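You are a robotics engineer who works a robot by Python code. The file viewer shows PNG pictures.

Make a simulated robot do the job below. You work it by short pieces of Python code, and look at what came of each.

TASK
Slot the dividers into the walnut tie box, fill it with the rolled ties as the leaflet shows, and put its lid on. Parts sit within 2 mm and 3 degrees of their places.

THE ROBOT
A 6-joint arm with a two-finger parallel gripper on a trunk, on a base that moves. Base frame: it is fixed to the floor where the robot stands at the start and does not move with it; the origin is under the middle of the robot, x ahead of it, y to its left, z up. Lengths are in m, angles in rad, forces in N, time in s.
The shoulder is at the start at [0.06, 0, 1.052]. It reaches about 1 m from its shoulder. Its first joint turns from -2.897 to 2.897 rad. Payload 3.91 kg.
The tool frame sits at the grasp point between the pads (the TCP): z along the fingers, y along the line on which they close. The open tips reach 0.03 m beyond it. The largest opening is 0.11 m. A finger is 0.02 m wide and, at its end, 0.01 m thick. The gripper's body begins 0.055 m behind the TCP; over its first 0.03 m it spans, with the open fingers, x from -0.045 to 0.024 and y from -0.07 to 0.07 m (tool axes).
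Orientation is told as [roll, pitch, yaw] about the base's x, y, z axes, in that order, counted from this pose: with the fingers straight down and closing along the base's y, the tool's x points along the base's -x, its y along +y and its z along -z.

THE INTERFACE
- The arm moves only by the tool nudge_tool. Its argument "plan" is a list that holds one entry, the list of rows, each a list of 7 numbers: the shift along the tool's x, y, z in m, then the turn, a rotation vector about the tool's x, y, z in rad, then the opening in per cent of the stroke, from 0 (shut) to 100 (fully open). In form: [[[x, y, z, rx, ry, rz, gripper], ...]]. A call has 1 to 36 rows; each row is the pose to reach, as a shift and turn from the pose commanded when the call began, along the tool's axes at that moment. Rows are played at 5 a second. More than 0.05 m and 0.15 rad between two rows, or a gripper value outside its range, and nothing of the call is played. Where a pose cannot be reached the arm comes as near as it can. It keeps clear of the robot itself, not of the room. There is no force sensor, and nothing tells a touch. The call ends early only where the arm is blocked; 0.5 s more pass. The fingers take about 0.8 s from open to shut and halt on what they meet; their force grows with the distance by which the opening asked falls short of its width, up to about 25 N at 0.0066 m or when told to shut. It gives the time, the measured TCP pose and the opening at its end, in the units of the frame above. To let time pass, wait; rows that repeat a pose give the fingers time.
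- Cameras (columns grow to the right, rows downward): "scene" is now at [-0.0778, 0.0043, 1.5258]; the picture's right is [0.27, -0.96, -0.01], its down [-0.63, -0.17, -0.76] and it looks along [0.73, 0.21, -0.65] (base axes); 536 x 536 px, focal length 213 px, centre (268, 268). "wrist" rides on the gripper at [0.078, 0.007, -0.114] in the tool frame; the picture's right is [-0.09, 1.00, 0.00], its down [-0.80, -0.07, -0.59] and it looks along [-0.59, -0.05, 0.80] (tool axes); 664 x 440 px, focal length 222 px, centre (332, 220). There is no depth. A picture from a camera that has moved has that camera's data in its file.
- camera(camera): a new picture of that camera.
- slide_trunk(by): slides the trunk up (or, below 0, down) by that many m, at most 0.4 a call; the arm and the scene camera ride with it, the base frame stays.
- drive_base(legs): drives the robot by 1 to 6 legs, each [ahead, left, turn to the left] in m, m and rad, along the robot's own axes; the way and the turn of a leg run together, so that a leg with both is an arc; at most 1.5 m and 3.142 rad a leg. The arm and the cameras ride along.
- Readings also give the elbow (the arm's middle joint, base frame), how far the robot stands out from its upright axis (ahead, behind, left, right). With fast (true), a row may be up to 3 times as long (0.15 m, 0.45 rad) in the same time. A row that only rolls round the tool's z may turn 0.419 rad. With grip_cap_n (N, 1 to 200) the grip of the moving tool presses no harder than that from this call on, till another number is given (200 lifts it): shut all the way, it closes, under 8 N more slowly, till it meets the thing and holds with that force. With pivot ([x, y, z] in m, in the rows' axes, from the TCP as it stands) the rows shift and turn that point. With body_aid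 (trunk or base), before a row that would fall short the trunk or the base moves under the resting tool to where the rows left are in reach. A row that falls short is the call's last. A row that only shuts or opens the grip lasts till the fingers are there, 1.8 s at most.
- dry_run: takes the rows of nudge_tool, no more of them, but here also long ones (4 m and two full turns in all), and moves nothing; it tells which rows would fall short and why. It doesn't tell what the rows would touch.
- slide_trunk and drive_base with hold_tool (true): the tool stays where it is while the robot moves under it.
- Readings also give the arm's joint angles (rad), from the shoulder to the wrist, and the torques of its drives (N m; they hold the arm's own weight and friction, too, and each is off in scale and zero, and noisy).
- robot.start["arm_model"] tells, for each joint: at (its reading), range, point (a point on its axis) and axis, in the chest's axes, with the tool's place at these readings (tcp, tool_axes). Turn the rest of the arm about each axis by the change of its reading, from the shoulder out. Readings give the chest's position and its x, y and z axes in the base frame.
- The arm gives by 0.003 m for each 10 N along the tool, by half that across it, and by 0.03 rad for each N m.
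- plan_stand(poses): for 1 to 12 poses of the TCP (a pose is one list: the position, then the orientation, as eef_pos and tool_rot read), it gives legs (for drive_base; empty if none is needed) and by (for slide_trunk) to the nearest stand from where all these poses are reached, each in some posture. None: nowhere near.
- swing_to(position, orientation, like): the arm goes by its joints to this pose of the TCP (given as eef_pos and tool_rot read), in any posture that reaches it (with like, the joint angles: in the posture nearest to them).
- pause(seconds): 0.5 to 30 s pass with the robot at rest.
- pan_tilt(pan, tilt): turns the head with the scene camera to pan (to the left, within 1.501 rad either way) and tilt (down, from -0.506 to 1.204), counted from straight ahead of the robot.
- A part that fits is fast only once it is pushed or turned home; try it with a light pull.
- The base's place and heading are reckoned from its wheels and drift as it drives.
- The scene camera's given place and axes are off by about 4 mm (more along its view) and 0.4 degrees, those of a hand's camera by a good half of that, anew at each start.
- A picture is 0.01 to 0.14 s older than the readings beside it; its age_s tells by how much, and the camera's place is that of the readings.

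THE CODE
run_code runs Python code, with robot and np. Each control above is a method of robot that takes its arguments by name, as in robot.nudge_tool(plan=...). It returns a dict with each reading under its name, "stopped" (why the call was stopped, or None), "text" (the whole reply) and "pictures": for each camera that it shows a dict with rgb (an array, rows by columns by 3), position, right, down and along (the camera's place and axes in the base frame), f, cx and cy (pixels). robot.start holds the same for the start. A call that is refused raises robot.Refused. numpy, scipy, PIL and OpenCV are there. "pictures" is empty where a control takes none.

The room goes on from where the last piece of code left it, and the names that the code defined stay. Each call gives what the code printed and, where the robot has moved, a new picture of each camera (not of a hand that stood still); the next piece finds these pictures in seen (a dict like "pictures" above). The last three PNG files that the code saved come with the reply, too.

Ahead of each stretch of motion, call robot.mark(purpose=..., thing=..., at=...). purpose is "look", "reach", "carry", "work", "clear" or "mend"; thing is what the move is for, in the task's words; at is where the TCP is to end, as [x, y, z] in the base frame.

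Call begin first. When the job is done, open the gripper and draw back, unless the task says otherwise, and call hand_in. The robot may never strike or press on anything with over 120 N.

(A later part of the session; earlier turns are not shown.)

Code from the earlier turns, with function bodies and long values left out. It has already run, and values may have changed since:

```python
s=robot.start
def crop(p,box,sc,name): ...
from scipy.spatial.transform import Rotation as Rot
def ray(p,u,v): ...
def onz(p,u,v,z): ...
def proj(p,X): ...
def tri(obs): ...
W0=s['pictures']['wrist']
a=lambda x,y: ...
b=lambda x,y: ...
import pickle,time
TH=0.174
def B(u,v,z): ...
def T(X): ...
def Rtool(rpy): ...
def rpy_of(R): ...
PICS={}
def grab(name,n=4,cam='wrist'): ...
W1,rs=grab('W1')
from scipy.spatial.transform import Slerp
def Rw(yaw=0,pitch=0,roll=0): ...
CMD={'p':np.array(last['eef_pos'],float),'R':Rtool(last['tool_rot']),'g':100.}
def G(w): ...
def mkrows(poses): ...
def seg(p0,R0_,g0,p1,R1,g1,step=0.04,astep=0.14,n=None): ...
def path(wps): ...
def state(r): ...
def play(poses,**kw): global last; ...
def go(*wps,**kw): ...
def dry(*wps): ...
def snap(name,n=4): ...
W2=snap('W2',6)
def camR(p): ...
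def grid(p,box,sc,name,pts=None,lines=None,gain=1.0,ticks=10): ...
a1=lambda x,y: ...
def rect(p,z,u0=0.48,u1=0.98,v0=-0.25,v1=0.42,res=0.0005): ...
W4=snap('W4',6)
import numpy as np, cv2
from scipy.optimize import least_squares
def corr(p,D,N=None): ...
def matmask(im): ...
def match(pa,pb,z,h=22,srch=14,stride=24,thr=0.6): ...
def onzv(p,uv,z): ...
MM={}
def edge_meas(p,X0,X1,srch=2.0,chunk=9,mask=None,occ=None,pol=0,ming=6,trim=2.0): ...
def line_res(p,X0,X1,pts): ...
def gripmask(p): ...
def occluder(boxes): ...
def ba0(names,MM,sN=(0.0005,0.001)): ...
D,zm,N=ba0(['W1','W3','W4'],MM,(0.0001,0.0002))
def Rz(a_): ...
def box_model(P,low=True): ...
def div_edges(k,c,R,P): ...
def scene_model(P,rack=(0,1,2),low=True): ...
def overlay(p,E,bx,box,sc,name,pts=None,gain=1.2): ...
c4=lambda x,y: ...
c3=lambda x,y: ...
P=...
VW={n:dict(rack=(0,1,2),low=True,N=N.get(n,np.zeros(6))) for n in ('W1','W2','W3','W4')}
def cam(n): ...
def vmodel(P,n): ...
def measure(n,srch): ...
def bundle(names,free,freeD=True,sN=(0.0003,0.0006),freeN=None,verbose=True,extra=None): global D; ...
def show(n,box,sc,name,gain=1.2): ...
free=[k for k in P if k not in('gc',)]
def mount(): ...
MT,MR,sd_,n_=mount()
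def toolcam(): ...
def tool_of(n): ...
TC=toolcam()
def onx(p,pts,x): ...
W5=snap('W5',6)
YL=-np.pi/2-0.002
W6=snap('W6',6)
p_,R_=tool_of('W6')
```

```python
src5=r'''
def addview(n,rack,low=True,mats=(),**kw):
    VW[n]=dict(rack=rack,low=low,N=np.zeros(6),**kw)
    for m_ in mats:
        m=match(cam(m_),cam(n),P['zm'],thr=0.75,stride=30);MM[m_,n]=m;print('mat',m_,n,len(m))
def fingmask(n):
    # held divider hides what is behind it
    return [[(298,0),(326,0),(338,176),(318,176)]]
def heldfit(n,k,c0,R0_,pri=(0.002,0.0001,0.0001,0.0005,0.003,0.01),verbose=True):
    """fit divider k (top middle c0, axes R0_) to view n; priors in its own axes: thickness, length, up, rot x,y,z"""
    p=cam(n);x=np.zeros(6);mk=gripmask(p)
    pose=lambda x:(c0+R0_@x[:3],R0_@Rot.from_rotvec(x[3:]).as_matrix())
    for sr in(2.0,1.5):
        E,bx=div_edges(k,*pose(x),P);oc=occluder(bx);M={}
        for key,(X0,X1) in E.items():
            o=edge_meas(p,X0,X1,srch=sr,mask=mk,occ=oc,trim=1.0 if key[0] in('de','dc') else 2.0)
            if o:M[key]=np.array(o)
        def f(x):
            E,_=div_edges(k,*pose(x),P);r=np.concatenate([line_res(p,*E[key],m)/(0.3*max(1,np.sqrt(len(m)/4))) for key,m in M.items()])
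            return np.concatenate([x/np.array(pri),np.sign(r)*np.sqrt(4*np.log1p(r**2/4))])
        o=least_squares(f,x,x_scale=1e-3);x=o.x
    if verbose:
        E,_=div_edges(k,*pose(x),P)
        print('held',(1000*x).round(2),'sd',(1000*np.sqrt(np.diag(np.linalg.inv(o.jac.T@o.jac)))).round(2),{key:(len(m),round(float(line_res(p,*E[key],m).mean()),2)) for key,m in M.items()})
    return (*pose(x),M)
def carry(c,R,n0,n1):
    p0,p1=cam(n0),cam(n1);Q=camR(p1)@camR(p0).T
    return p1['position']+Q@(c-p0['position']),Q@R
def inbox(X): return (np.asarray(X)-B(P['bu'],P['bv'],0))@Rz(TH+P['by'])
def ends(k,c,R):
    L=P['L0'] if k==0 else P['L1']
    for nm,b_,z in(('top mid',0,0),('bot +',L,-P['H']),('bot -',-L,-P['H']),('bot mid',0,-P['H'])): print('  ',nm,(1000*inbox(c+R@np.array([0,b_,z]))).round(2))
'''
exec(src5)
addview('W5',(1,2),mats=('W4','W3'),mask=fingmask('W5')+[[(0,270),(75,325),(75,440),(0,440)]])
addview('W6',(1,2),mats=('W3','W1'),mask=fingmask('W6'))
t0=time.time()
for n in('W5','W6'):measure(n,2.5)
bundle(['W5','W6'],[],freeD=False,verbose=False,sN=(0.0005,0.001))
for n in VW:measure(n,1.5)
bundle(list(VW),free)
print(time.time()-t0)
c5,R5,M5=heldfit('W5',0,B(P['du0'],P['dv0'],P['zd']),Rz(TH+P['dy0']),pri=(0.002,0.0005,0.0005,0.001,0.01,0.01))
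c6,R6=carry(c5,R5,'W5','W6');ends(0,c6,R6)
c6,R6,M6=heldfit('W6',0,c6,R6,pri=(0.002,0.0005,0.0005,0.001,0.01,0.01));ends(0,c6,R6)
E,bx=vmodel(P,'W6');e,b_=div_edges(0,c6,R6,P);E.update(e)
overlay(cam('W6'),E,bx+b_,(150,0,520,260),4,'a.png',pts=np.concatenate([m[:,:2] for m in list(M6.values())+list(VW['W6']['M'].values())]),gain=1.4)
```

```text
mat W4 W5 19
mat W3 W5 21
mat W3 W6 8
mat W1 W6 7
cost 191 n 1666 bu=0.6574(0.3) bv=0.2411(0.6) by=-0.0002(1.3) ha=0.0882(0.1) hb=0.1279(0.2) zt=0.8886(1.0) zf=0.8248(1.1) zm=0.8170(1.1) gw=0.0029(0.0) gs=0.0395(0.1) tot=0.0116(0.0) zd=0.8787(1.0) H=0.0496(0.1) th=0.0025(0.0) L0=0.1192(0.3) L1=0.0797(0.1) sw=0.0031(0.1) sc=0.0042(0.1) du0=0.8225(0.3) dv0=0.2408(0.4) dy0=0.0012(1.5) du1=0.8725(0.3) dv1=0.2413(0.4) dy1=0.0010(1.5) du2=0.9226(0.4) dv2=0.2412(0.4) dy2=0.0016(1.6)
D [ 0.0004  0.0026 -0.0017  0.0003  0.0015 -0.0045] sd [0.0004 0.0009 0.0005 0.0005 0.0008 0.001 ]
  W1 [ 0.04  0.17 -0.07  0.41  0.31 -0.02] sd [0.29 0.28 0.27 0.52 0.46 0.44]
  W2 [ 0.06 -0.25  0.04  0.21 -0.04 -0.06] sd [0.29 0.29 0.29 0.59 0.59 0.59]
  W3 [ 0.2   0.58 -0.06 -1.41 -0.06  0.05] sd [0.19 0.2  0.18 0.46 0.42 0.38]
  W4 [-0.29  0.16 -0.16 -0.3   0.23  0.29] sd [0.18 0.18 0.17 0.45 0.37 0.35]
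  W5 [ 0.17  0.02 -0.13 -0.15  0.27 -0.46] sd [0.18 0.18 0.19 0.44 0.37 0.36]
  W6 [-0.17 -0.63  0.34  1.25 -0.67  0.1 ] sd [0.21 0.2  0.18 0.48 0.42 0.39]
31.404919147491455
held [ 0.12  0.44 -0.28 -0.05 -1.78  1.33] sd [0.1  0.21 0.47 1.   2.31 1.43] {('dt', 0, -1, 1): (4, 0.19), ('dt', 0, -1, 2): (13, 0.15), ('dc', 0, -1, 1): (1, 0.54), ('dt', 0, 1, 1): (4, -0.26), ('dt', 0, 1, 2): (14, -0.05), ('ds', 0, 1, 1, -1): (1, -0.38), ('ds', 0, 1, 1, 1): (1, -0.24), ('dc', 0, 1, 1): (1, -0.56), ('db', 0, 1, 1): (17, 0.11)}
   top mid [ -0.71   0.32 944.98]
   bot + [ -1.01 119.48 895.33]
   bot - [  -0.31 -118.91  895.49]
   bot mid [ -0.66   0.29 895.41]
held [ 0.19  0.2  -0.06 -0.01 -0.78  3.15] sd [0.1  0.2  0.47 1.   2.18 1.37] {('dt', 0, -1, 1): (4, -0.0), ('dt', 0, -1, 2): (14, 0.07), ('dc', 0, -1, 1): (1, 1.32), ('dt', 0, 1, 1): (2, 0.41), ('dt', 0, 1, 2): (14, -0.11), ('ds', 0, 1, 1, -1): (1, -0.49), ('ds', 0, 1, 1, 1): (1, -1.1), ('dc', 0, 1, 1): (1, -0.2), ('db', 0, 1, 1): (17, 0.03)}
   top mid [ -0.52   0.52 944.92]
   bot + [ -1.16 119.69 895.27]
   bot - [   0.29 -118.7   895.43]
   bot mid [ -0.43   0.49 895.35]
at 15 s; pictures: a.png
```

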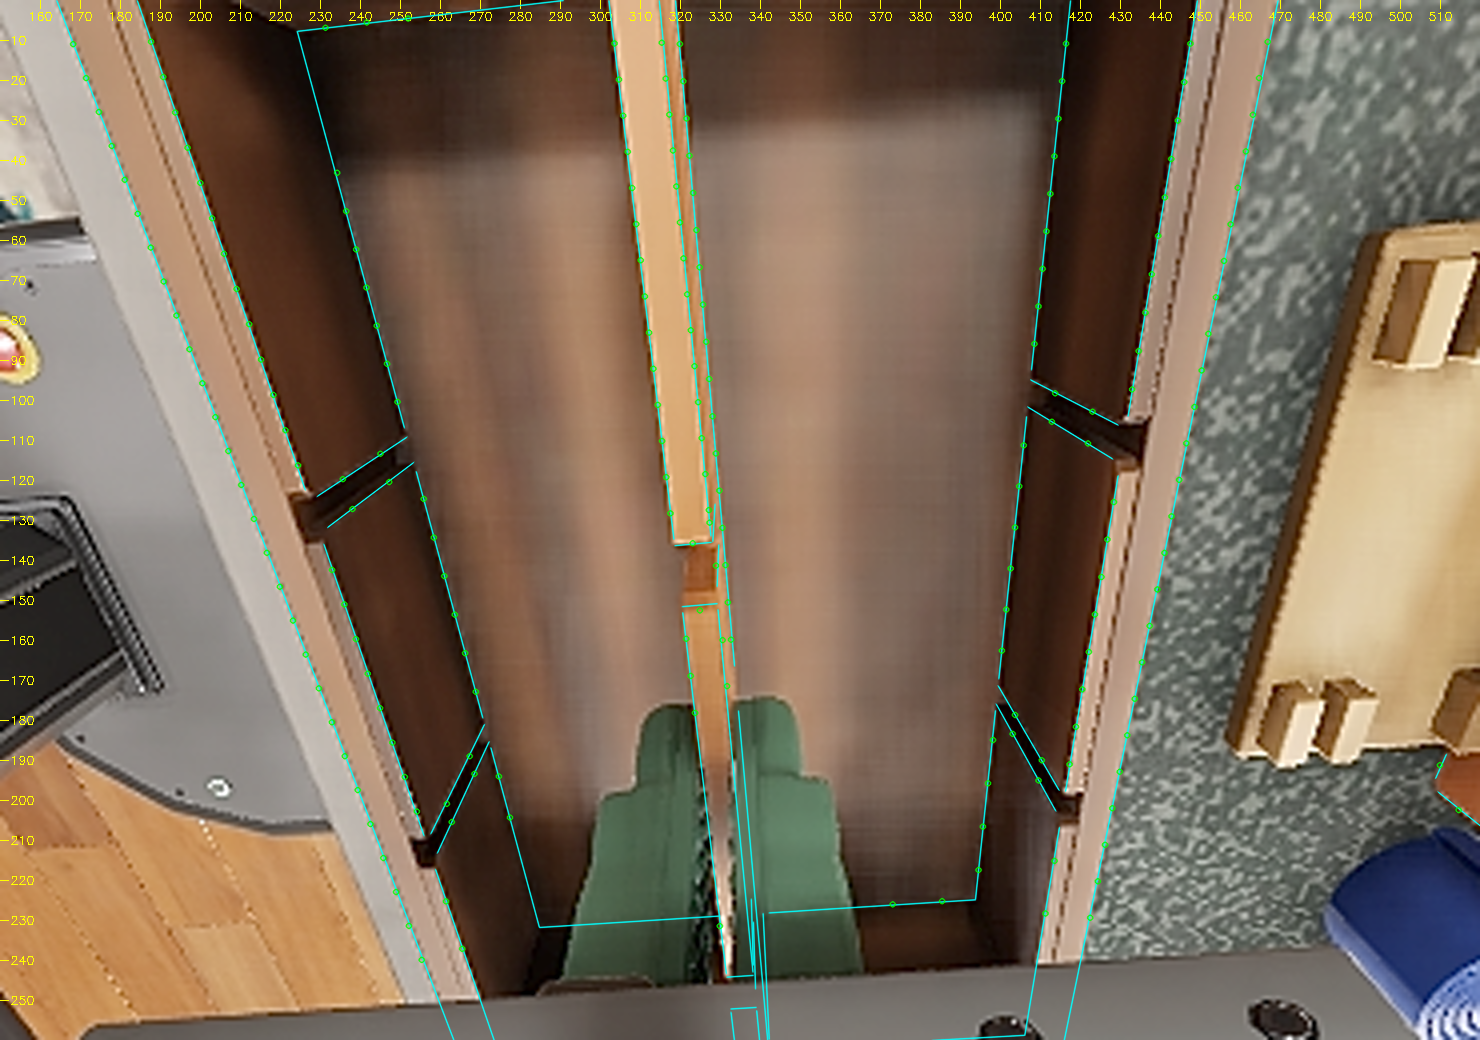

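```python
def rel(du=0,dv=0,dz=0,dyaw=0,rv=None,**kw):
    R=Rot.from_rotvec(B(0,0,dyaw) if rv is None else B(*rv)).as_matrix()@CMD['R']
    return dict(p=T(CMD['p'])+[du,dv,dz],R=R,**kw)
go(rel(0.0005,-0.0004,-0.005,-0.0045))
def local(n,rack,prev,k,c,R,low=True,mats=(),mask=None,**kw):
    snap(n,6);addview(n,rack,low,mats=mats,mask=fingmask(n) if mask is None else mask,**kw)
    for sr in(2.5,1.5):
        measure(n,sr);bundle([n],[],freeD=False,verbose=sr<2,sN=(0.001,0.002))
    if c is not None:
        c,R=carry(c,R,prev,n);print('carried');ends(k,c,R)
        c2,R2,M=heldfit(n,k,c,R,pri=(0.002,0.001,0.001,0.002,0.01,0.01));ends(k,c2,R2)
        return c,R
c6,R6=carry(c5,R5,'W5','W6')
c7,R7=local('W7',(1,2),'W6',0,c6,R6,mats=('W6',))
```

```text
t 16.0 tcp [0.6582 0.2422 0.9415] cmd [0.658  0.2431 0.944 ] err mm [ 0.2 -0.9 -2.5] rot err [-0.002   0.005   0.0003] rpy [-0.005 -0.002 -1.577] grip 0.0039 stopped None
 q [-0.489, 0.642, 0.0, 1.686, 0.0, 0.815, 2.066] tau [-0.43, -22.92, 0.37, -7.42, -0.88, -0.45, 0.12] trunk [-0.467, 0.073] chest [0.156, 0.1209, 1.057] [0.0009, 0.0009, 1.0] base [0.1571, 0.1177, 0.174]
mat W6 W7 18
cost 287 n 234 
  W7 [-1.75 -0.83 -0.07 -7.45  9.02  0.57] sd [0.14 0.18 0.12 0.78 0.51 0.44]
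carried
   top mid [ -1.71  -0.35 936.34]
   bot + [ -1.32 118.33 885.53]
   bot - [  -1.61 -120.05  888.  ]
   bot mid [ -1.47  -0.86 886.77]
held [ 0.1   0.16 -0.36 -0.04 -1.39  2.1 ] sd [0.11 0.29 0.87 2.   2.24 1.37] {('dt', 0, -1, 1): (4, 0.1), ('dt', 0, -1, 2): (14, 0.08), ('dc', 0, -1, 1): (1, 1.25), ('dt', 0, 1, 1): (2, -0.07), ('dt', 0, 1, 2): (14, -0.07), ('ds', 0, 1, 1, -1): (1, -0.43), ('ds', 0, 1, 1, 1): (1, -0.49), ('dc', 0, 1, 1): (1, -0.16), ('db', 0, 1, 1): (17, 0.04)}
   top mid [ -1.6   -0.2  935.98]
   bot + [ -1.4  118.47 885.17]
   bot - [  -1.19 -119.9   887.65]
   bot mid [ -1.3   -0.71 886.41]
at 16 s; pictures: scene, wrist
```

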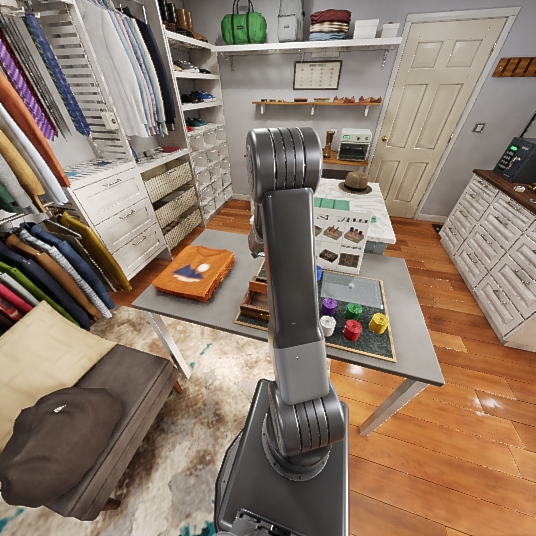

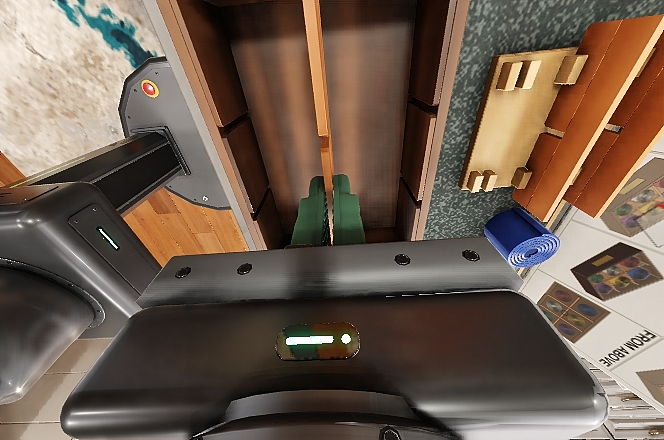

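```python
p_,R_=tool_of('W7');print(T(p_),rpy_of(R_)-[0,0,TH])
VW['W7']['N']=np.zeros(6);p_,R_=tool_of('W7');print(T(p_),rpy_of(R_)-[0,0,TH])
print(MM['W6','W7'][:,4:].round(3))
VW['W7'].pop('M',None)
show('W7',(150,0,664,260),3,'a.png',gain=1.4)
q=robot.camera(camera='wrist')['pictures']['wrist'];print({k:v for k,v in q.items() if k!='rgb'},PICS['W7']['position'],PICS['W7']['along'])
print(np.abs(q['rgb'].astype(float)-PICS['W7']['one']).mean())
```

```text
[0.6562 0.2423 0.9408] [ 0.0037 -0.0088 -1.5734]
[0.6567 0.2424 0.9407] [-0.0032 -0.0007 -1.5783]
[[ 0.977  0.857  0.147 -4.962  2.442]
 [ 0.904  0.842  0.327 -4.921 -0.928]
 [ 0.975  0.842  0.147 -4.722  2.4  ]
 [ 0.967  0.842  0.132 -4.718  2.609]
 [ 0.962  0.842  0.117 -4.688  2.842]
 [ 0.941  0.827  0.327 -4.592 -0.539]
 [ 0.989  0.827  0.147 -4.427  2.358]
 [ 0.984  0.827  0.132 -4.395  2.587]
 [ 0.971  0.827  0.117 -4.371  2.809]
 [ 0.942  0.812  0.327 -4.334 -0.589]
 [ 0.986  0.812  0.147 -4.161  2.375]
 [ 0.985  0.812  0.132 -4.166  2.591]
 [ 0.968  0.812  0.117 -4.119  2.811]
 [ 0.967  0.797  0.327 -3.997 -0.575]
 [ 0.987  0.797  0.162 -3.934  2.109]
 [ 0.983  0.797  0.147 -3.914  2.337]
 [ 0.985  0.797  0.132 -3.95   2.535]
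 [ 0.972  0.797  0.117 -3.94   2.743]]
{'position': array([0.599 , 0.4303, 1.0558]), 'right': array([ 0.9969,  0.0781, -0.0027]), 'down': array([ 0.0644, -0.8002,  0.5963]), 'along': array([ 0.0444, -0.5946, -0.8028]), 'f': 221.6, 'cx': 332.0, 'cy': 220.0, 'age_s': 0.091} [0.599  0.4303 1.0558] [ 0.0444 -0.5946 -0.8028]
2.886170819642205
at 16 s; pictures: a.png
```

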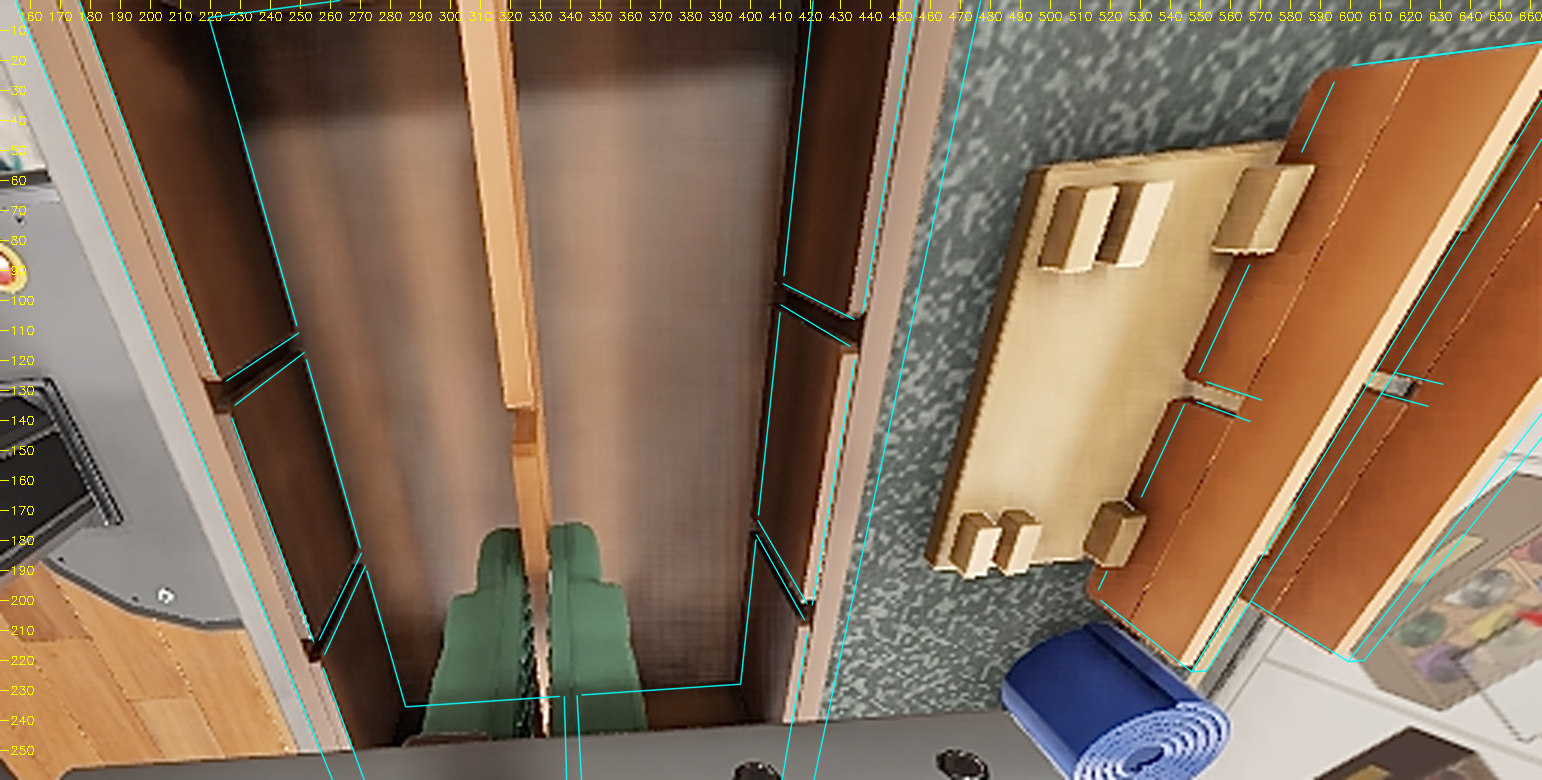

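```python
last=robot.pause(seconds=0.5);state(last)
W8=snap('W8',6)
p_,R_=tool_of('W8');print(T(p_),rpy_of(R_)-[0,0,TH])
print(np.abs(W8['rgb'].astype(float)-PICS['W7']['rgb']).mean())
print(match(cam('W6'),corr(W8,D),P['zm'],thr=0.75,stride=45)[:,4:].round(3))
print([robot.camera(camera='wrist')['pictures']['wrist']['age_s'] for _ in range(5)])
```

```text
t 16.5 tcp [0.6572 0.2424 0.9448] cmd [0.658  0.2431 0.944 ] err mm [-0.8 -0.7  0.8] rot err [-0.002   0.005   0.0003] rpy [-0.005 -0.002 -1.577] grip 0.0039 stopped None
 q [-0.49, 0.639, 0.0, 1.684, 0.0, 0.822, 2.066] tau [-0.14, -18.98, 0.39, -5.96, -0.91, -0.2, 0.05] trunk [-0.467, 0.073] chest [0.1561, 0.1209, 1.057] [0.0009, 0.0009, 1.0] base [0.1571, 0.1177, 0.174]
[0.6582 0.243  0.9433] [-0.0027 -0.0014 -1.5787]
4.39218350675429
[[ 0.962  0.85   0.132 -1.643  1.288]
 [ 0.986  0.85   0.11  -1.581  1.452]
 [ 0.983  0.827  0.132 -1.403  1.311]
 [ 0.993  0.827  0.11  -1.366  1.427]
 [ 0.982  0.805  0.154 -1.197  1.148]
 [ 0.981  0.805  0.132 -1.206  1.324]
 [ 0.989  0.805  0.11  -1.191  1.461]]
[0.101, 0.101, 0.101, 0.101, 0.101]
at 17 s; pictures: scene, wrist
```

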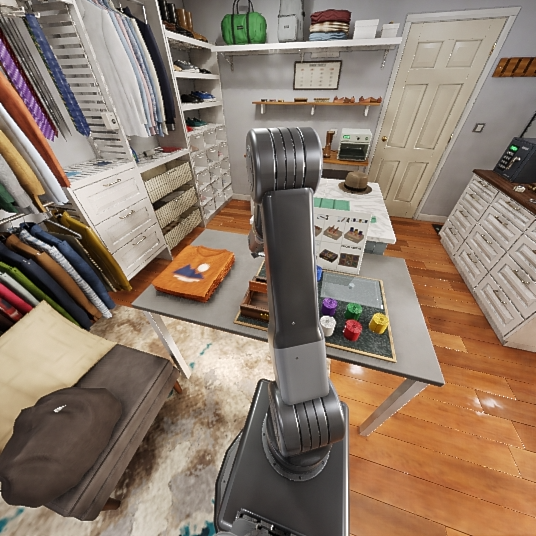

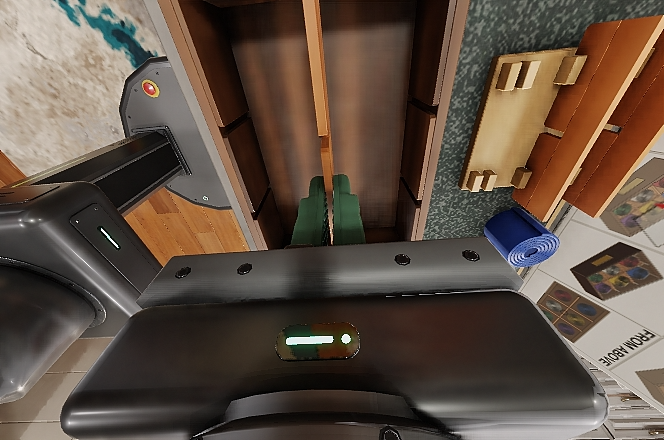

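```python
def localize(n,rack,low=True,mats=(),mask=None,srs=(4,2.5,1.5),**kw):
    for key in [k for k in MM if k[1]==n]: del MM[key]
    addview(n,rack,low,mats=mats,mask=fingmask(n) if mask is None else mask,**kw)
    for sr in srs:
        measure(n,sr);bundle([n],[],freeD=False,verbose=sr==srs[-1],sN=(0.003,0.006))
    p_,R_=tool_of(n);print(n,'tool',T(p_),rpy_of(R_)-[0,0,TH],'cmd',T(PICS[n]['cmd']['p']),rpy_of(PICS[n]['cmd']['R'])-[0,0,TH])
for n in('W6','W7','W8'):
    localize(n,(1,2),mats=('W3','W1') if n=='W6' else ('W6',))
    c,R=carry(c5,R5,'W5',n);ends(0,c,R)
show('W8',(150,0,664,260),3,'a.png',gain=1.4)
```

```text
mat W3 W6 8
mat W1 W6 6
cost 256 n 335 
  W6 [-0.1  -0.39  0.53  2.6  -0.89 -0.12] sd [0.12 0.17 0.1  0.68 0.41 0.35]
W6 tool [0.6573 0.2427 0.9494] [-0.0003  0.0023 -1.5692] cmd [0.6575 0.2435 0.949 ] [ 0.      0.     -1.5728]
   top mid [ -0.69   0.18 944.87]
   bot + [ -1.   119.41 895.38]
   bot - [  -0.29 -118.98  895.21]
   bot mid [ -0.65   0.21 895.3 ]
mat W6 W7 18
cost 236 n 247 
  W7 [ -1.95  -2.15  -1.32 -13.31  11.95  -0.72] sd [0.15 0.19 0.12 0.77 0.52 0.44]
W7 tool [0.6565 0.2434 0.9415] [ 0.0047 -0.0148 -1.5706] cmd [0.658  0.2431 0.944 ] [ 0.      0.     -1.5773]
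   top mid [ -1.38   0.73 937.02]
   bot + [ -1.28 119.1  885.51]
   bot - [  -0.91 -119.26  889.4 ]
   bot mid [ -1.09  -0.08 887.45]
mat W6 W8 28
cost 50 n 325 
  W8 [-0.36  1.76 -1.11  3.26  1.77  0.29] sd [0.11 0.14 0.09 0.52 0.38 0.32]
W8 tool [0.6581 0.2426 0.945 ] [-0.0008  0.0017 -1.5779] cmd [0.658  0.2431 0.944 ] [ 0.      0.     -1.5773]
   top mid [  0.06   0.06 940.52]
   bot + [  0.76 119.26 890.97]
   bot - [  -0.61 -119.13  890.93]
   bot mid [  0.08   0.06 890.95]
at 17 s; pictures: a.png
```

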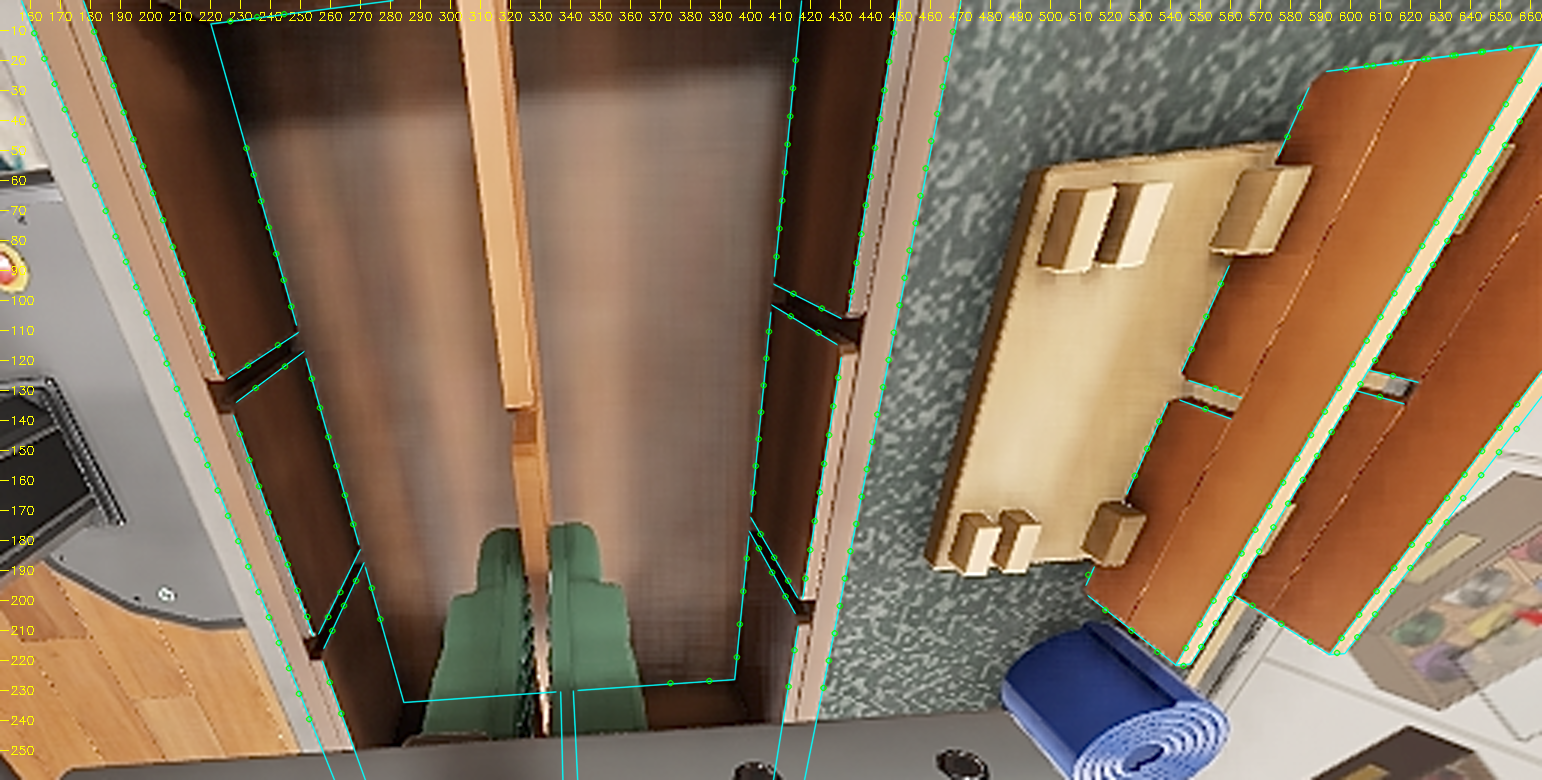

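```python
del VW['W7'];del MM['W6','W7']
go(rel(0,0,-0.012,0.002,step=0.003))
snap('W9',6);localize('W9',(1,2),mats=('W8',))
c,R=carry(c5,R5,'W5','W9');ends(0,c,R)
c,R,M=heldfit('W9',0,c,R,pri=(0.002,0.001,0.001,0.002,0.01,0.01));ends(0,c,R)
```

```text
t 17.6 tcp [0.6584 0.2432 0.933 ] cmd [0.658  0.2431 0.932 ] err mm [0.4 0.1 1. ] rot err [-0.002   0.003   0.0003] rpy [-0.003 -0.002 -1.575] grip 0.0039 stopped None
 q [-0.489, 0.66, 0.0, 1.691, 0.0, 0.792, 2.065] tau [0.02, -17.72, 0.95, -4.8, -0.63, -0.17, 0.04] trunk [-0.467, 0.073] chest [0.1561, 0.1209, 1.057] [0.0009, 0.0009, 1.0] base [0.1572, 0.1177, 0.174]
mat W8 W9 20
cost 34 n 298 
  W9 [-0.11  0.74  0.26  1.86  0.44  1.29] sd [0.1  0.14 0.09 0.57 0.38 0.31]
W9 tool [0.6582 0.242  0.9329] [-0.0014  0.0017 -1.5775] cmd [0.658  0.2431 0.932 ] [ 0.      0.     -1.5753]
   top mid [  0.17  -0.56 928.41]
   bot + [  0.79 118.64 878.86]
   bot - [  -0.48 -119.75  878.82]
   bot mid [  0.15  -0.55 878.84]
held [ 0.1   0.16 -0.31 -0.04 -0.9   4.17] sd [0.11 0.29 0.87 2.   2.24 1.37] {('dt', 0, -1, 1): (4, 0.1), ('dt', 0, -1, 2): (14, 0.07), ('dc', 0, -1, 1): (1, 1.29), ('dt', 0, 1, 1): (2, -0.01), ('dt', 0, 1, 2): (14, -0.07), ('ds', 0, 1, 1, -1): (1, -0.33), ('ds', 0, 1, 1, 1): (1, -1.31), ('dc', 0, 1, 1): (1, -0.17), ('db', 0, 1, 1): (17, 0.03)}
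   top mid [  0.27  -0.41 928.1 ]
   bot + [  0.44 118.8  878.54]
   bot - [   0.16 -119.59  878.51]
   bot mid [  0.3   -0.4  878.52]
at 18 s; pictures: scene, wrist
```

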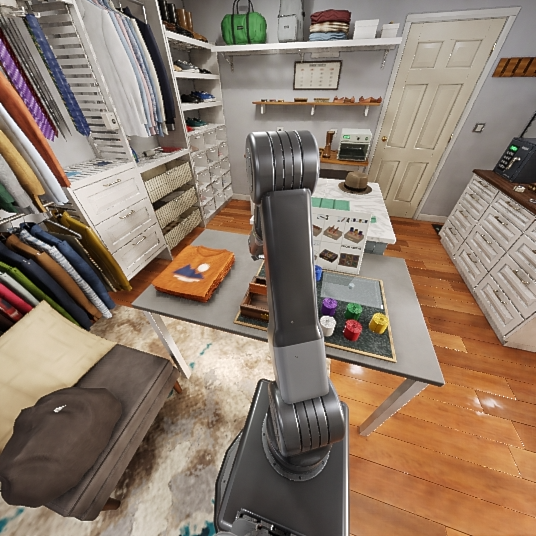

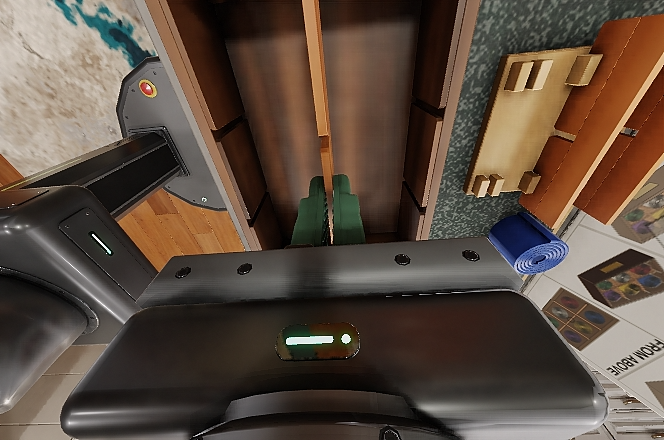

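```python
go(rel(0,0.0003,-0.048,step=0.008),rel(0,0.0003,-0.057,step=0.003))
snap('W10',6);localize('W10',(1,2),mats=('W8','W9'))
c,R=carry(c5,R5,'W5','W10');ends(0,c,R)
c,R,M=heldfit('W10',0,c,R,pri=(0.002,0.001,0.002,0.002,0.01,0.01));ends(0,c,R)
print(P['zf'])
show('W10',(100,0,664,260),2.5,'a.png',gain=1.5)
```

```text
t 19.9 tcp [0.6588 0.2426 0.8791] cmd [0.658  0.2434 0.875 ] err mm [ 0.8 -0.8  4.1] rot err [ 0.      0.     -0.0027] rpy [ 0.     0.    -1.578] grip 0.0039 stopped None
 q [-0.49, 0.773, 0.0, 1.709, 0.0, 0.658, 2.066] tau [-0.56, -14.36, 0.65, -2.22, -0.19, -0.22, 0.18] trunk [-0.467, 0.073] chest [0.1556, 0.1205, 1.0572] [0.0004, 0.0005, 1.0] base [0.1571, 0.1177, 0.174]
mat W8 W10 1
mat W9 W10 1
cost 18 n 225 
  W10 [-0.1   2.04  0.26  2.05  2.92  0.33] sd [0.08 0.11 0.06 0.78 0.34 0.29]
W10 tool [0.6578 0.2428 0.8787] [ 0.0023  0.0035 -1.5762] cmd [0.658  0.2434 0.875 ] [ 0.      0.     -1.5753]
   top mid [ -0.19   0.27 874.22]
   bot + [  0.45 119.56 824.88]
   bot - [  -0.51 -118.83  824.41]
   bot mid [ -0.03   0.37 824.64]
held [ 0.03  0.06 -0.55  0.02 -0.19  2.49] sd [0.13 0.4  1.29 2.   2.32 1.33] {('dt', 0, -1, 1): (4, 0.12), ('dt', 0, -1, 2): (14, 0.04), ('dc', 0, -1, 1): (1, 0.96), ('dt', 0, 1, 1): (2, -0.2), ('dt', 0, 1, 2): (14, 0.02), ('ds', 0, 1, 1, -1): (1, -0.32), ('ds', 0, 1, 1, 1): (1, -1.19), ('dc', 0, 1, 1): (1, -0.21), ('db', 0, 1, 1): (17, 0.03)}
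   top mid [ -0.16   0.33 873.67]
   bot + [  0.19 119.63 824.34]
   bot - [  -0.17 -118.77  823.86]
   bot mid [  0.01   0.43 824.1 ]
0.8248168949953744
at 20 s; pictures: scene, wrist, a.png
```

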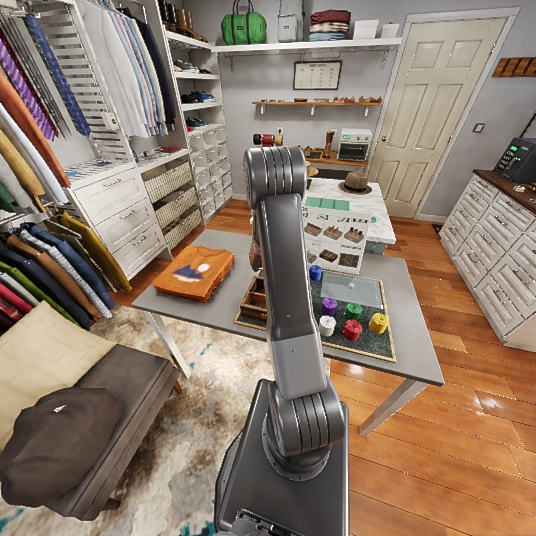

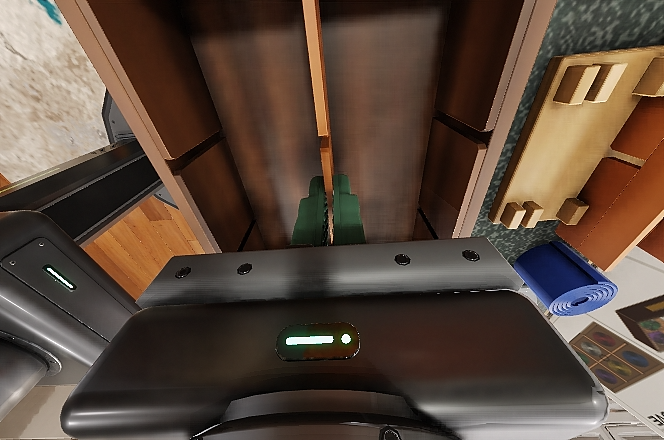

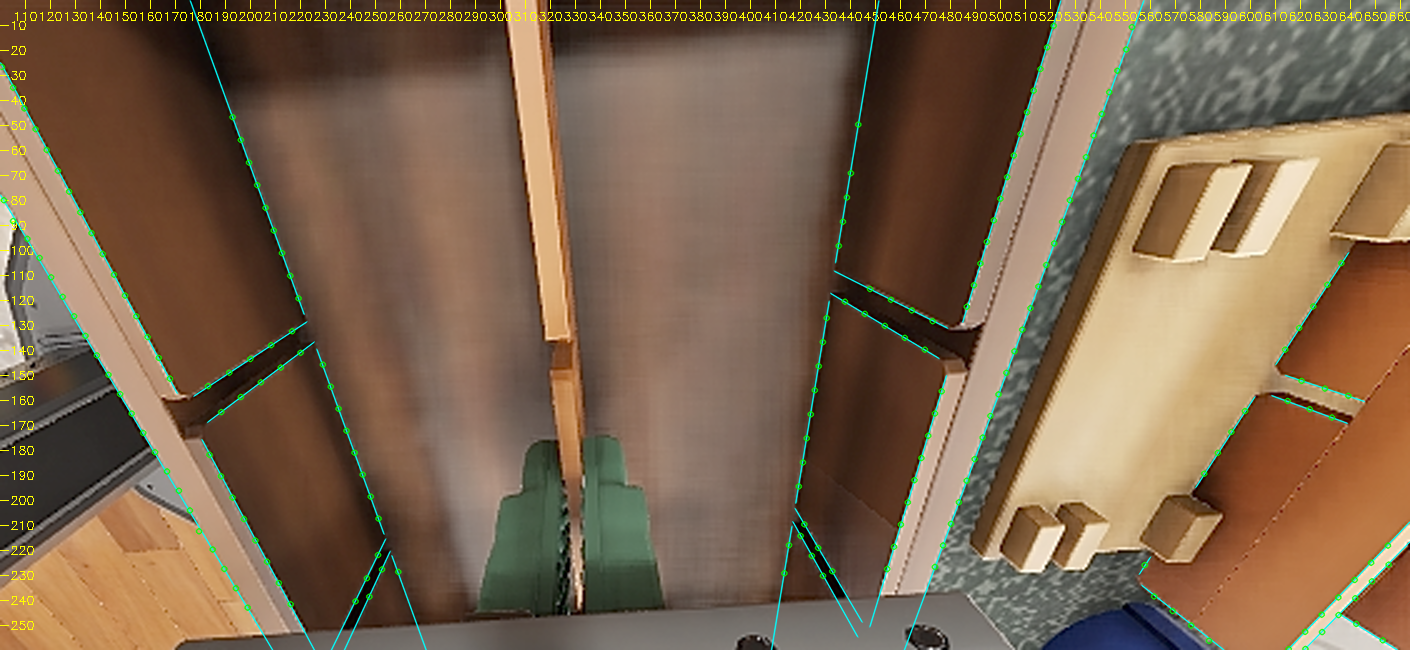

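```python
def flow(pts,R1=None,g1=None,vmax=0.042,v0=0.015,v1=0.008,acc=0.012,rspan=(0.1,0.85),gspan=(0.0,0.8),rad=0.03,start=None,amax=0.145):
    """rounded polyline from the commanded pose through pts (table axes); turn and opening blended on the way"""
    p0,R0_,g0=start if start is not None else (CMD['p'],CMD['R'],CMD['g'])
    Q=[p0]+[B(*q) for q in pts];S=[Q[0]]
    for i in range(1,len(Q)-1):
        a_,b_=Q[i-1]-Q[i],Q[i+1]-Q[i];la,lb=np.linalg.norm(a_),np.linalg.norm(b_)
        A=Q[i]+a_/la*min(rad,la*0.5);Cc=Q[i]+b_/lb*min(rad,lb*0.5)
        S+=[(1-t)**2*A+2*t*(1-t)*Q[i]+t*t*Cc for t in np.linspace(0,1,12)]
    S=np.array(S+[Q[-1]]);s_=np.r_[0,np.cumsum(np.linalg.norm(np.diff(S,axis=0),axis=1))];L=s_[-1]
    R1=R0_ if R1 is None else R1;g1=g0 if g1 is None else g1
    ang=np.linalg.norm(Rot.from_matrix(R0_.T@R1).as_rotvec());sl=Slerp([0,1],Rot.from_matrix([R0_,R1]))
    x=np.linspace(0,L,800);fr=lambda x,sp:np.clip((x/L-sp[0])/(sp[1]-sp[0]),0,1)
    v=np.minimum(vmax,np.minimum(np.sqrt(v0**2+2*acc*x),np.sqrt(v1**2+2*acc*0.6*(L-x))))
    rate=np.gradient(fr(x,rspan),x)*ang;v=np.minimum(v,amax/np.maximum(rate,1e-9))
    tt=np.r_[0,np.cumsum(np.diff(x)/(0.5*(v[1:]+v[:-1])))];n=int(np.ceil(tt[-1]));xs=np.interp(np.arange(1,n+1)/n*tt[-1],tt,x)
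    return [(np.array([np.interp(q,s_,S[:,k]) for k in range(3)]),sl(float(fr(q,rspan))).as_matrix(),g0+(g1-g0)*float(fr(q,gspan))) for q in xs]
def hold(poses,g,n=1,dz=0):
    p,R,_=poses[-1] if poses else (CMD['p'],CMD['R'],0)
    return poses+[(p+[0,0,dz],R,g)]*n
robot.mark(purpose="clear",thing="long divider",at=B(0.658,0.2434,0.879).tolist())
play(hold([],G(0.024)))
robot.mark(purpose="reach",thing="short divider",at=B(0.8735,0.221,0.883).tolist())
ps=flow([(0.658,0.2434,0.95),(0.8735,0.2215,0.95),(0.8735,0.2215,0.883)],R1=Rw(-np.pi/2));print(len(ps))
play(ps)
snap('W11',6)
grid(PICS['W11'],(230,0,450,260),4,'a.png')
```

```text
t 21.7 tcp [0.6573 0.2439 0.8764] cmd [0.658  0.2434 0.875 ] err mm [-0.7  0.5  1.4] rot err [ 0.      0.     -0.0027] rpy [ 0.     0.    -1.578] grip 0.0238 stopped None
 q [-0.492, 0.78, 0.0, 1.712, -0.002, 0.649, 2.068] tau [-0.09, -19.4, 0.85, -3.97, -0.62, 0.15, 0.09] trunk [-0.467, 0.073] chest [0.1561, 0.121, 1.057] [0.0009, 0.0009, 1.0] base [0.1572, 0.1177, 0.174]
11
t 24.2 tcp [0.8747 0.2223 0.8844] cmd [0.8735 0.2215 0.883 ] err mm [1.2 0.8 1.4] rot err [-0.001  -0.003  -0.0002] rpy [ 0.003 -0.001 -1.571] grip 0.0238 stopped None
 q [-0.302, 1.075, 0.0, 0.99, 0.0, 1.072, 1.869] tau [-0.48, -27.52, 0.5, -7.05, -0.98, -0.08, 0.1] trunk [-0.467, 0.073] chest [0.1579, 0.1216, 1.0578] [0.0018, 0.001, 1.0] base [0.1571, 0.1177, 0.174]
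at 24 s; pictures: scene, wrist, a.png
```

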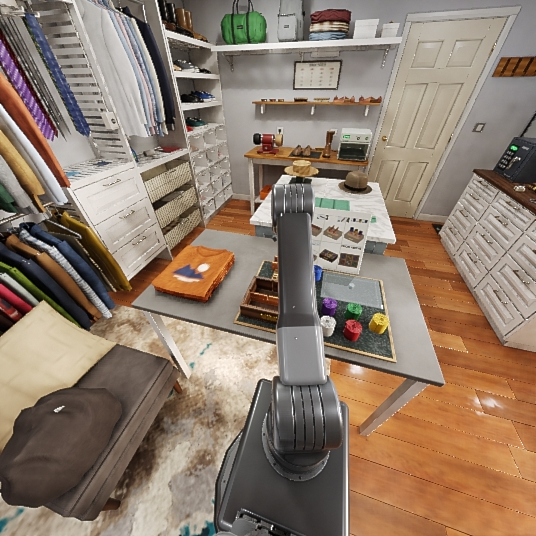

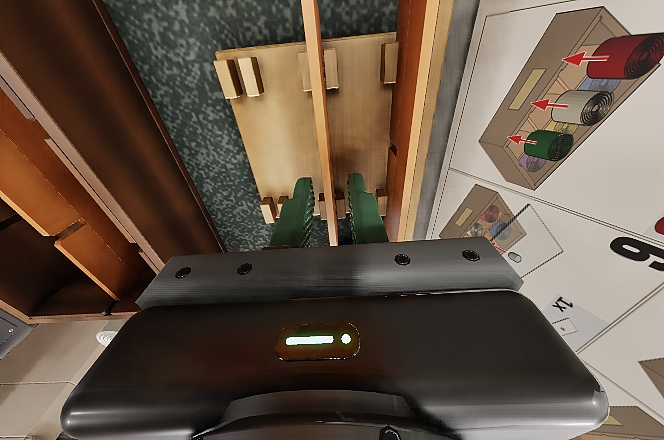

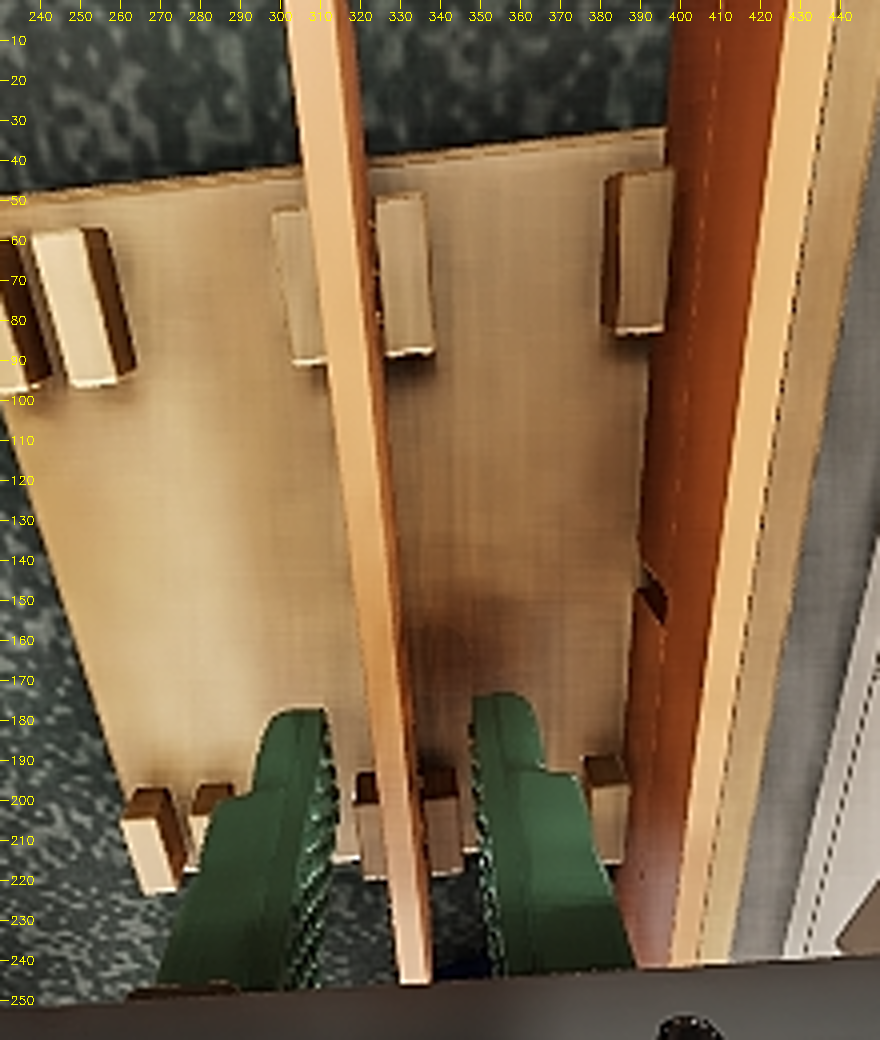

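```python
P.update(iu0=0.,iv0=0.0003,iu1=0.,iv1=-P['gs'],iu2=0.,iv2=P['gs'])
def inbox_pose(P,k):
    R=Rz(TH+P['by']);return B(P['bu'],P['bv'],0)+R@np.array([P['iu%d'%k],P['iv%d'%k],P['zf']+P['H']]),R@Rz(0 if k==0 else np.pi/2)
def mkextra(ks):
    def ex(P,n):
        E={};bx=[]
        for k in ks:
            e,b_=div_edges(k,*inbox_pose(P,k),P);E.update(e);bx+=b_
        return E,bx
    return ex
play(hold([],0))
snap('W12',6)
localize('W11',(1,2),mats=('W4','W5'),mask=[[(0,320),(30,340),(30,440),(0,440)]],extra=mkextra((0,)))
localize('W12',(2,),mats=('W4','W5','W11'),extra=mkextra((0,)))
c12,R12,M=heldfit('W12',1,B(P['du1'],P['dv1'],P['zd']),Rz(TH+P['dy1']),pri=(0.002,0.0002,0.0002,0.001,0.01,0.01))
show('W12',(0,0,500,330),3,'a.png',gain=1.5)
```

```text
t 25.2 tcp [0.8732 0.2204 0.8833] cmd [0.8735 0.2215 0.883 ] err mm [-0.3 -1.1  0.3] rot err [-0.001  -0.001  -0.0002] rpy [ 0.001 -0.001 -1.571] grip 0.0038 stopped None
 q [-0.3, 1.077, 0.0, 0.988, 0.0, 1.075, 1.869] tau [-0.46, -26.01, 0.76, -6.4, -0.66, -0.1, 0.03] trunk [-0.467, 0.073] chest [0.1577, 0.1215, 1.0579] [0.0016, 0.0009, 1.0] base [0.1571, 0.1177, 0.174]
mat W4 W11 13
mat W5 W11 17
cost 41 n 328 
  W11 [-0.63  0.89 -1.04  1.67  0.1   0.03] sd [0.11 0.14 0.12 0.72 0.61 0.38]
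W11 tool [0.874  0.2211 0.8838] [ 0.0017  0.0025 -1.5688] cmd [0.8735 0.2215 0.883 ] [ 0.      0.     -1.5708]
mat W4 W12 13
mat W5 W12 17
mat W11 W12 27
cost 37 n 319 
  W12 [-0.45  0.38 -0.99  1.73 -0.03 -0.15] sd [0.1  0.11 0.08 0.52 0.47 0.32]
W12 tool [0.8741 0.2209 0.8838] [ 0.0002  0.0021 -1.5692] cmd [0.8735 0.2215 0.883 ] [ 0.      0.     -1.5708]
held [  0.29   0.    -0.02   0.01  21.33 -11.6 ] sd [0.09 0.2  0.2  1.   2.39 1.61] {('dt', 1, -1, 0): (16, 0.15), ('dt', 1, 1, 0): (23, -0.01), ('ds', 1, 1, 0, -1): (1, 0.1), ('ds', 1, 1, 0, 1): (1, -0.24), ('db', 1, 1, -1): (6, 0.26), ('db', 1, 1, 1): (12, -0.09)}
at 25 s; pictures: scene, wrist, a.png
```

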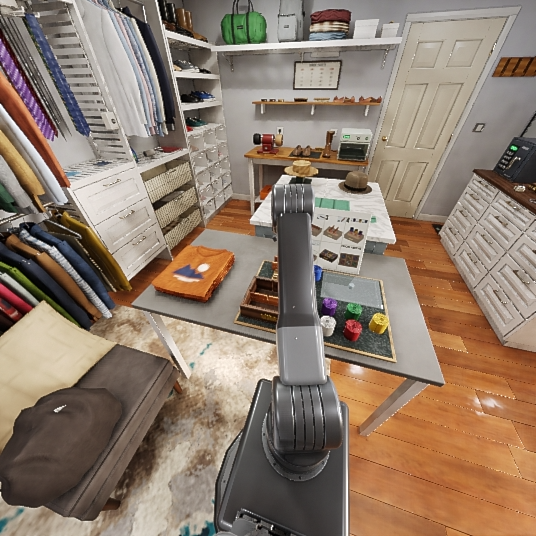

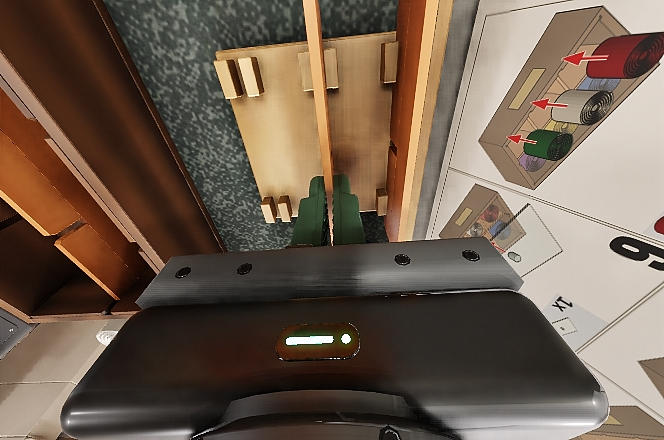

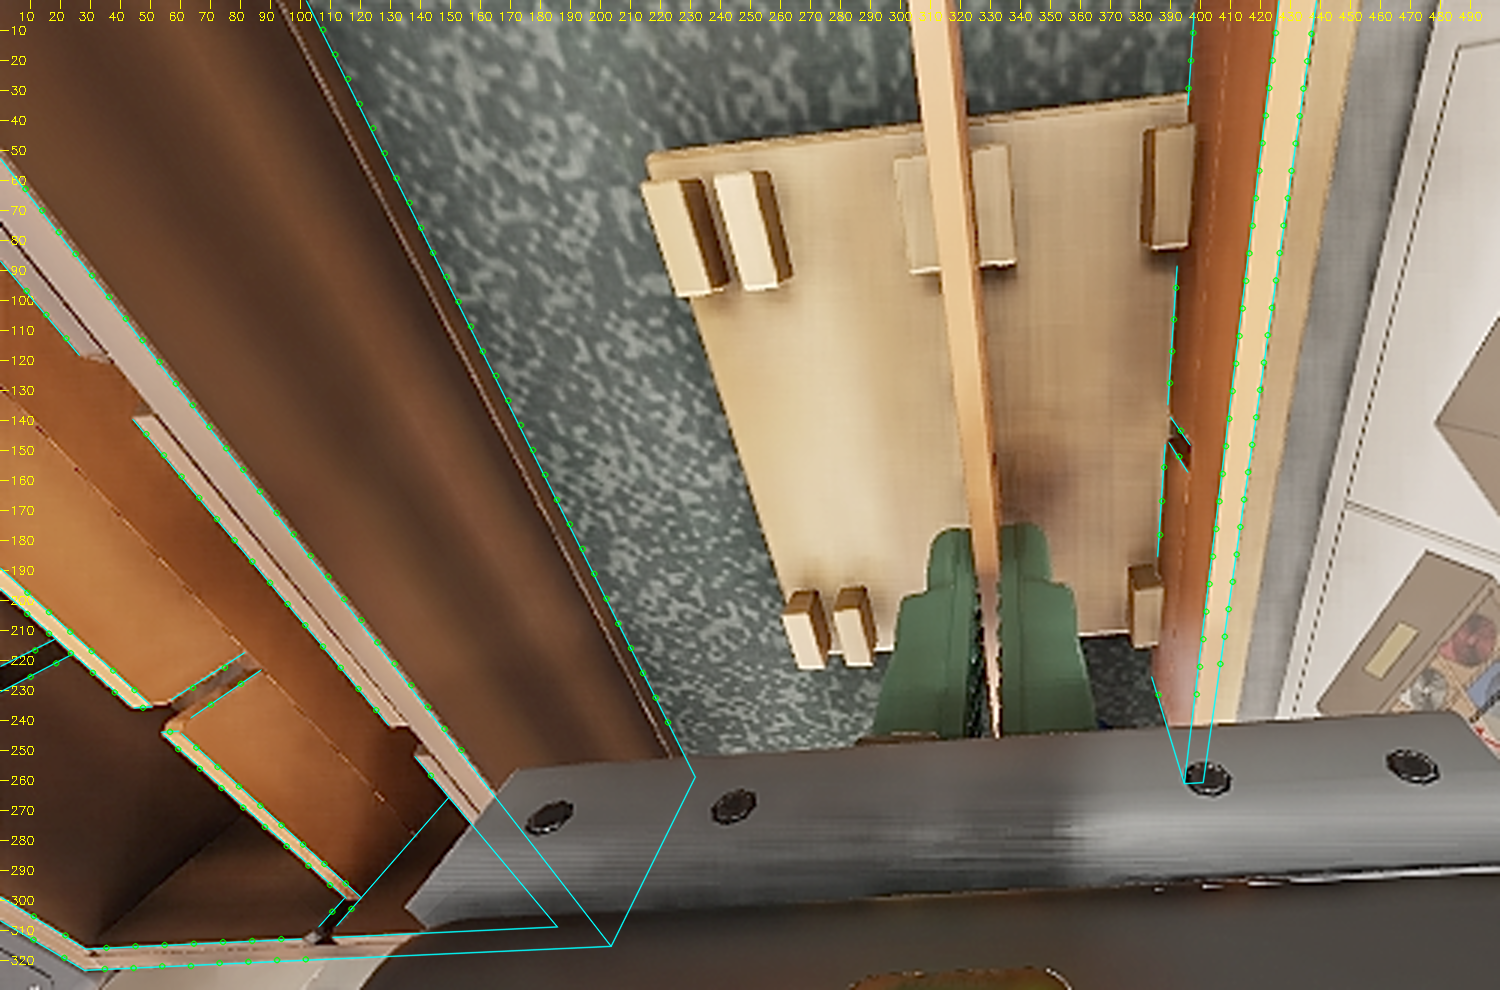

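```python
def intool(n,c,R):
    p_,R_=tool_of(n);return R_.T@(c-p_),R_.T@R
tl,Rl=intool('W5',c5,R5);print('long in tool',tl,Rot.from_matrix(Rl@np.round(Rl).T).as_rotvec())
c10,R10,_=heldfit('W10',0,*carry(c5,R5,'W5','W10'),pri=(0.002,0.001,0.002,0.002,0.01,0.01),verbose=False)
tl,Rl=intool('W10',c10,R10);print('long in tool',tl,Rot.from_matrix(Rl@np.round(Rl).T).as_rotvec())
ts_,Rs=intool('W12',B(P['du1'],P['dv1'],P['zd']),Rz(TH+P['dy1']));print('short in tool',ts_,Rot.from_matrix(Rs@np.round(Rs).T).as_rotvec())
ts_[1]=tl[1]
def target(ts_,g,zbot):
    c=B(P['bu'],P['bv'],0)+Rz(TH+P['by'])@np.array([0,g*P['gs'],zbot+P['H']]);return T(c-Rw(P['by'])@ts_)
tg=target(ts_,-1,P['zt']+0.005)+[0,0.0005,-0.0008];print(tg)
robot.mark(purpose="carry",thing="short divider",at=B(*target(ts_,-1,P['zf'])).tolist())
ps=flow([(0.8735,0.2215,0.972),(tg[0],tg[1],0.972),tg],R1=Rw(0),rspan=(0.24,0.9),rad=0.025);print(len(ps))
play(ps)
snap('W13',6);localize('W13',(2,),mats=('W1','W3'),extra=mkextra((0,)))
show('W13',(100,0,564,300),3,'a.png',gain=1.5)
```

```text
long in tool [-0.0014 -0.0006  0.0045] [-0.0011 -0.0015 -0.0012]
long in tool [-0.0014 -0.0006  0.005 ] [-0.0013 -0.0015 -0.0037]
short in tool [ 0.0203 -0.0015  0.0051] [ 0.0002 -0.0021  0.0006]
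[0.6777 0.2028 0.9475]
16
t 28.9 tcp [0.6776 0.2027 0.9475] cmd [0.6777 0.2028 0.9475] err mm [-0.1 -0.  -0. ] rot err [-0.002  0.002  0.   ] rpy [-0.002  0.002  0.   ] grip 0.0038 stopped None
 q [-0.391, 0.642, 0.0, 1.66, 0.002, 0.841, 0.387] tau [-0.52, -18.59, 0.48, -4.9, -0.78, 0.12, 0.16] trunk [-0.467, 0.073] chest [0.1566, 0.1213, 1.0571] [0.001, 0.0008, 1.0] base [0.1571, 0.1177, 0.174]
mat W1 W13 9
mat W3 W13 1
cost 35 n 310 
  W13 [-1.55 -0.1  -1.13 -0.64  3.9  -1.  ] sd [0.15 0.15 0.07 0.71 0.5  0.32]
W13 tool [0.6771 0.2031 0.9488] [0.0004 0.0036 0.0023] cmd [0.6777 0.2028 0.9475] [0. 0. 0.]
at 29 s; pictures: scene, wrist, a.png
```

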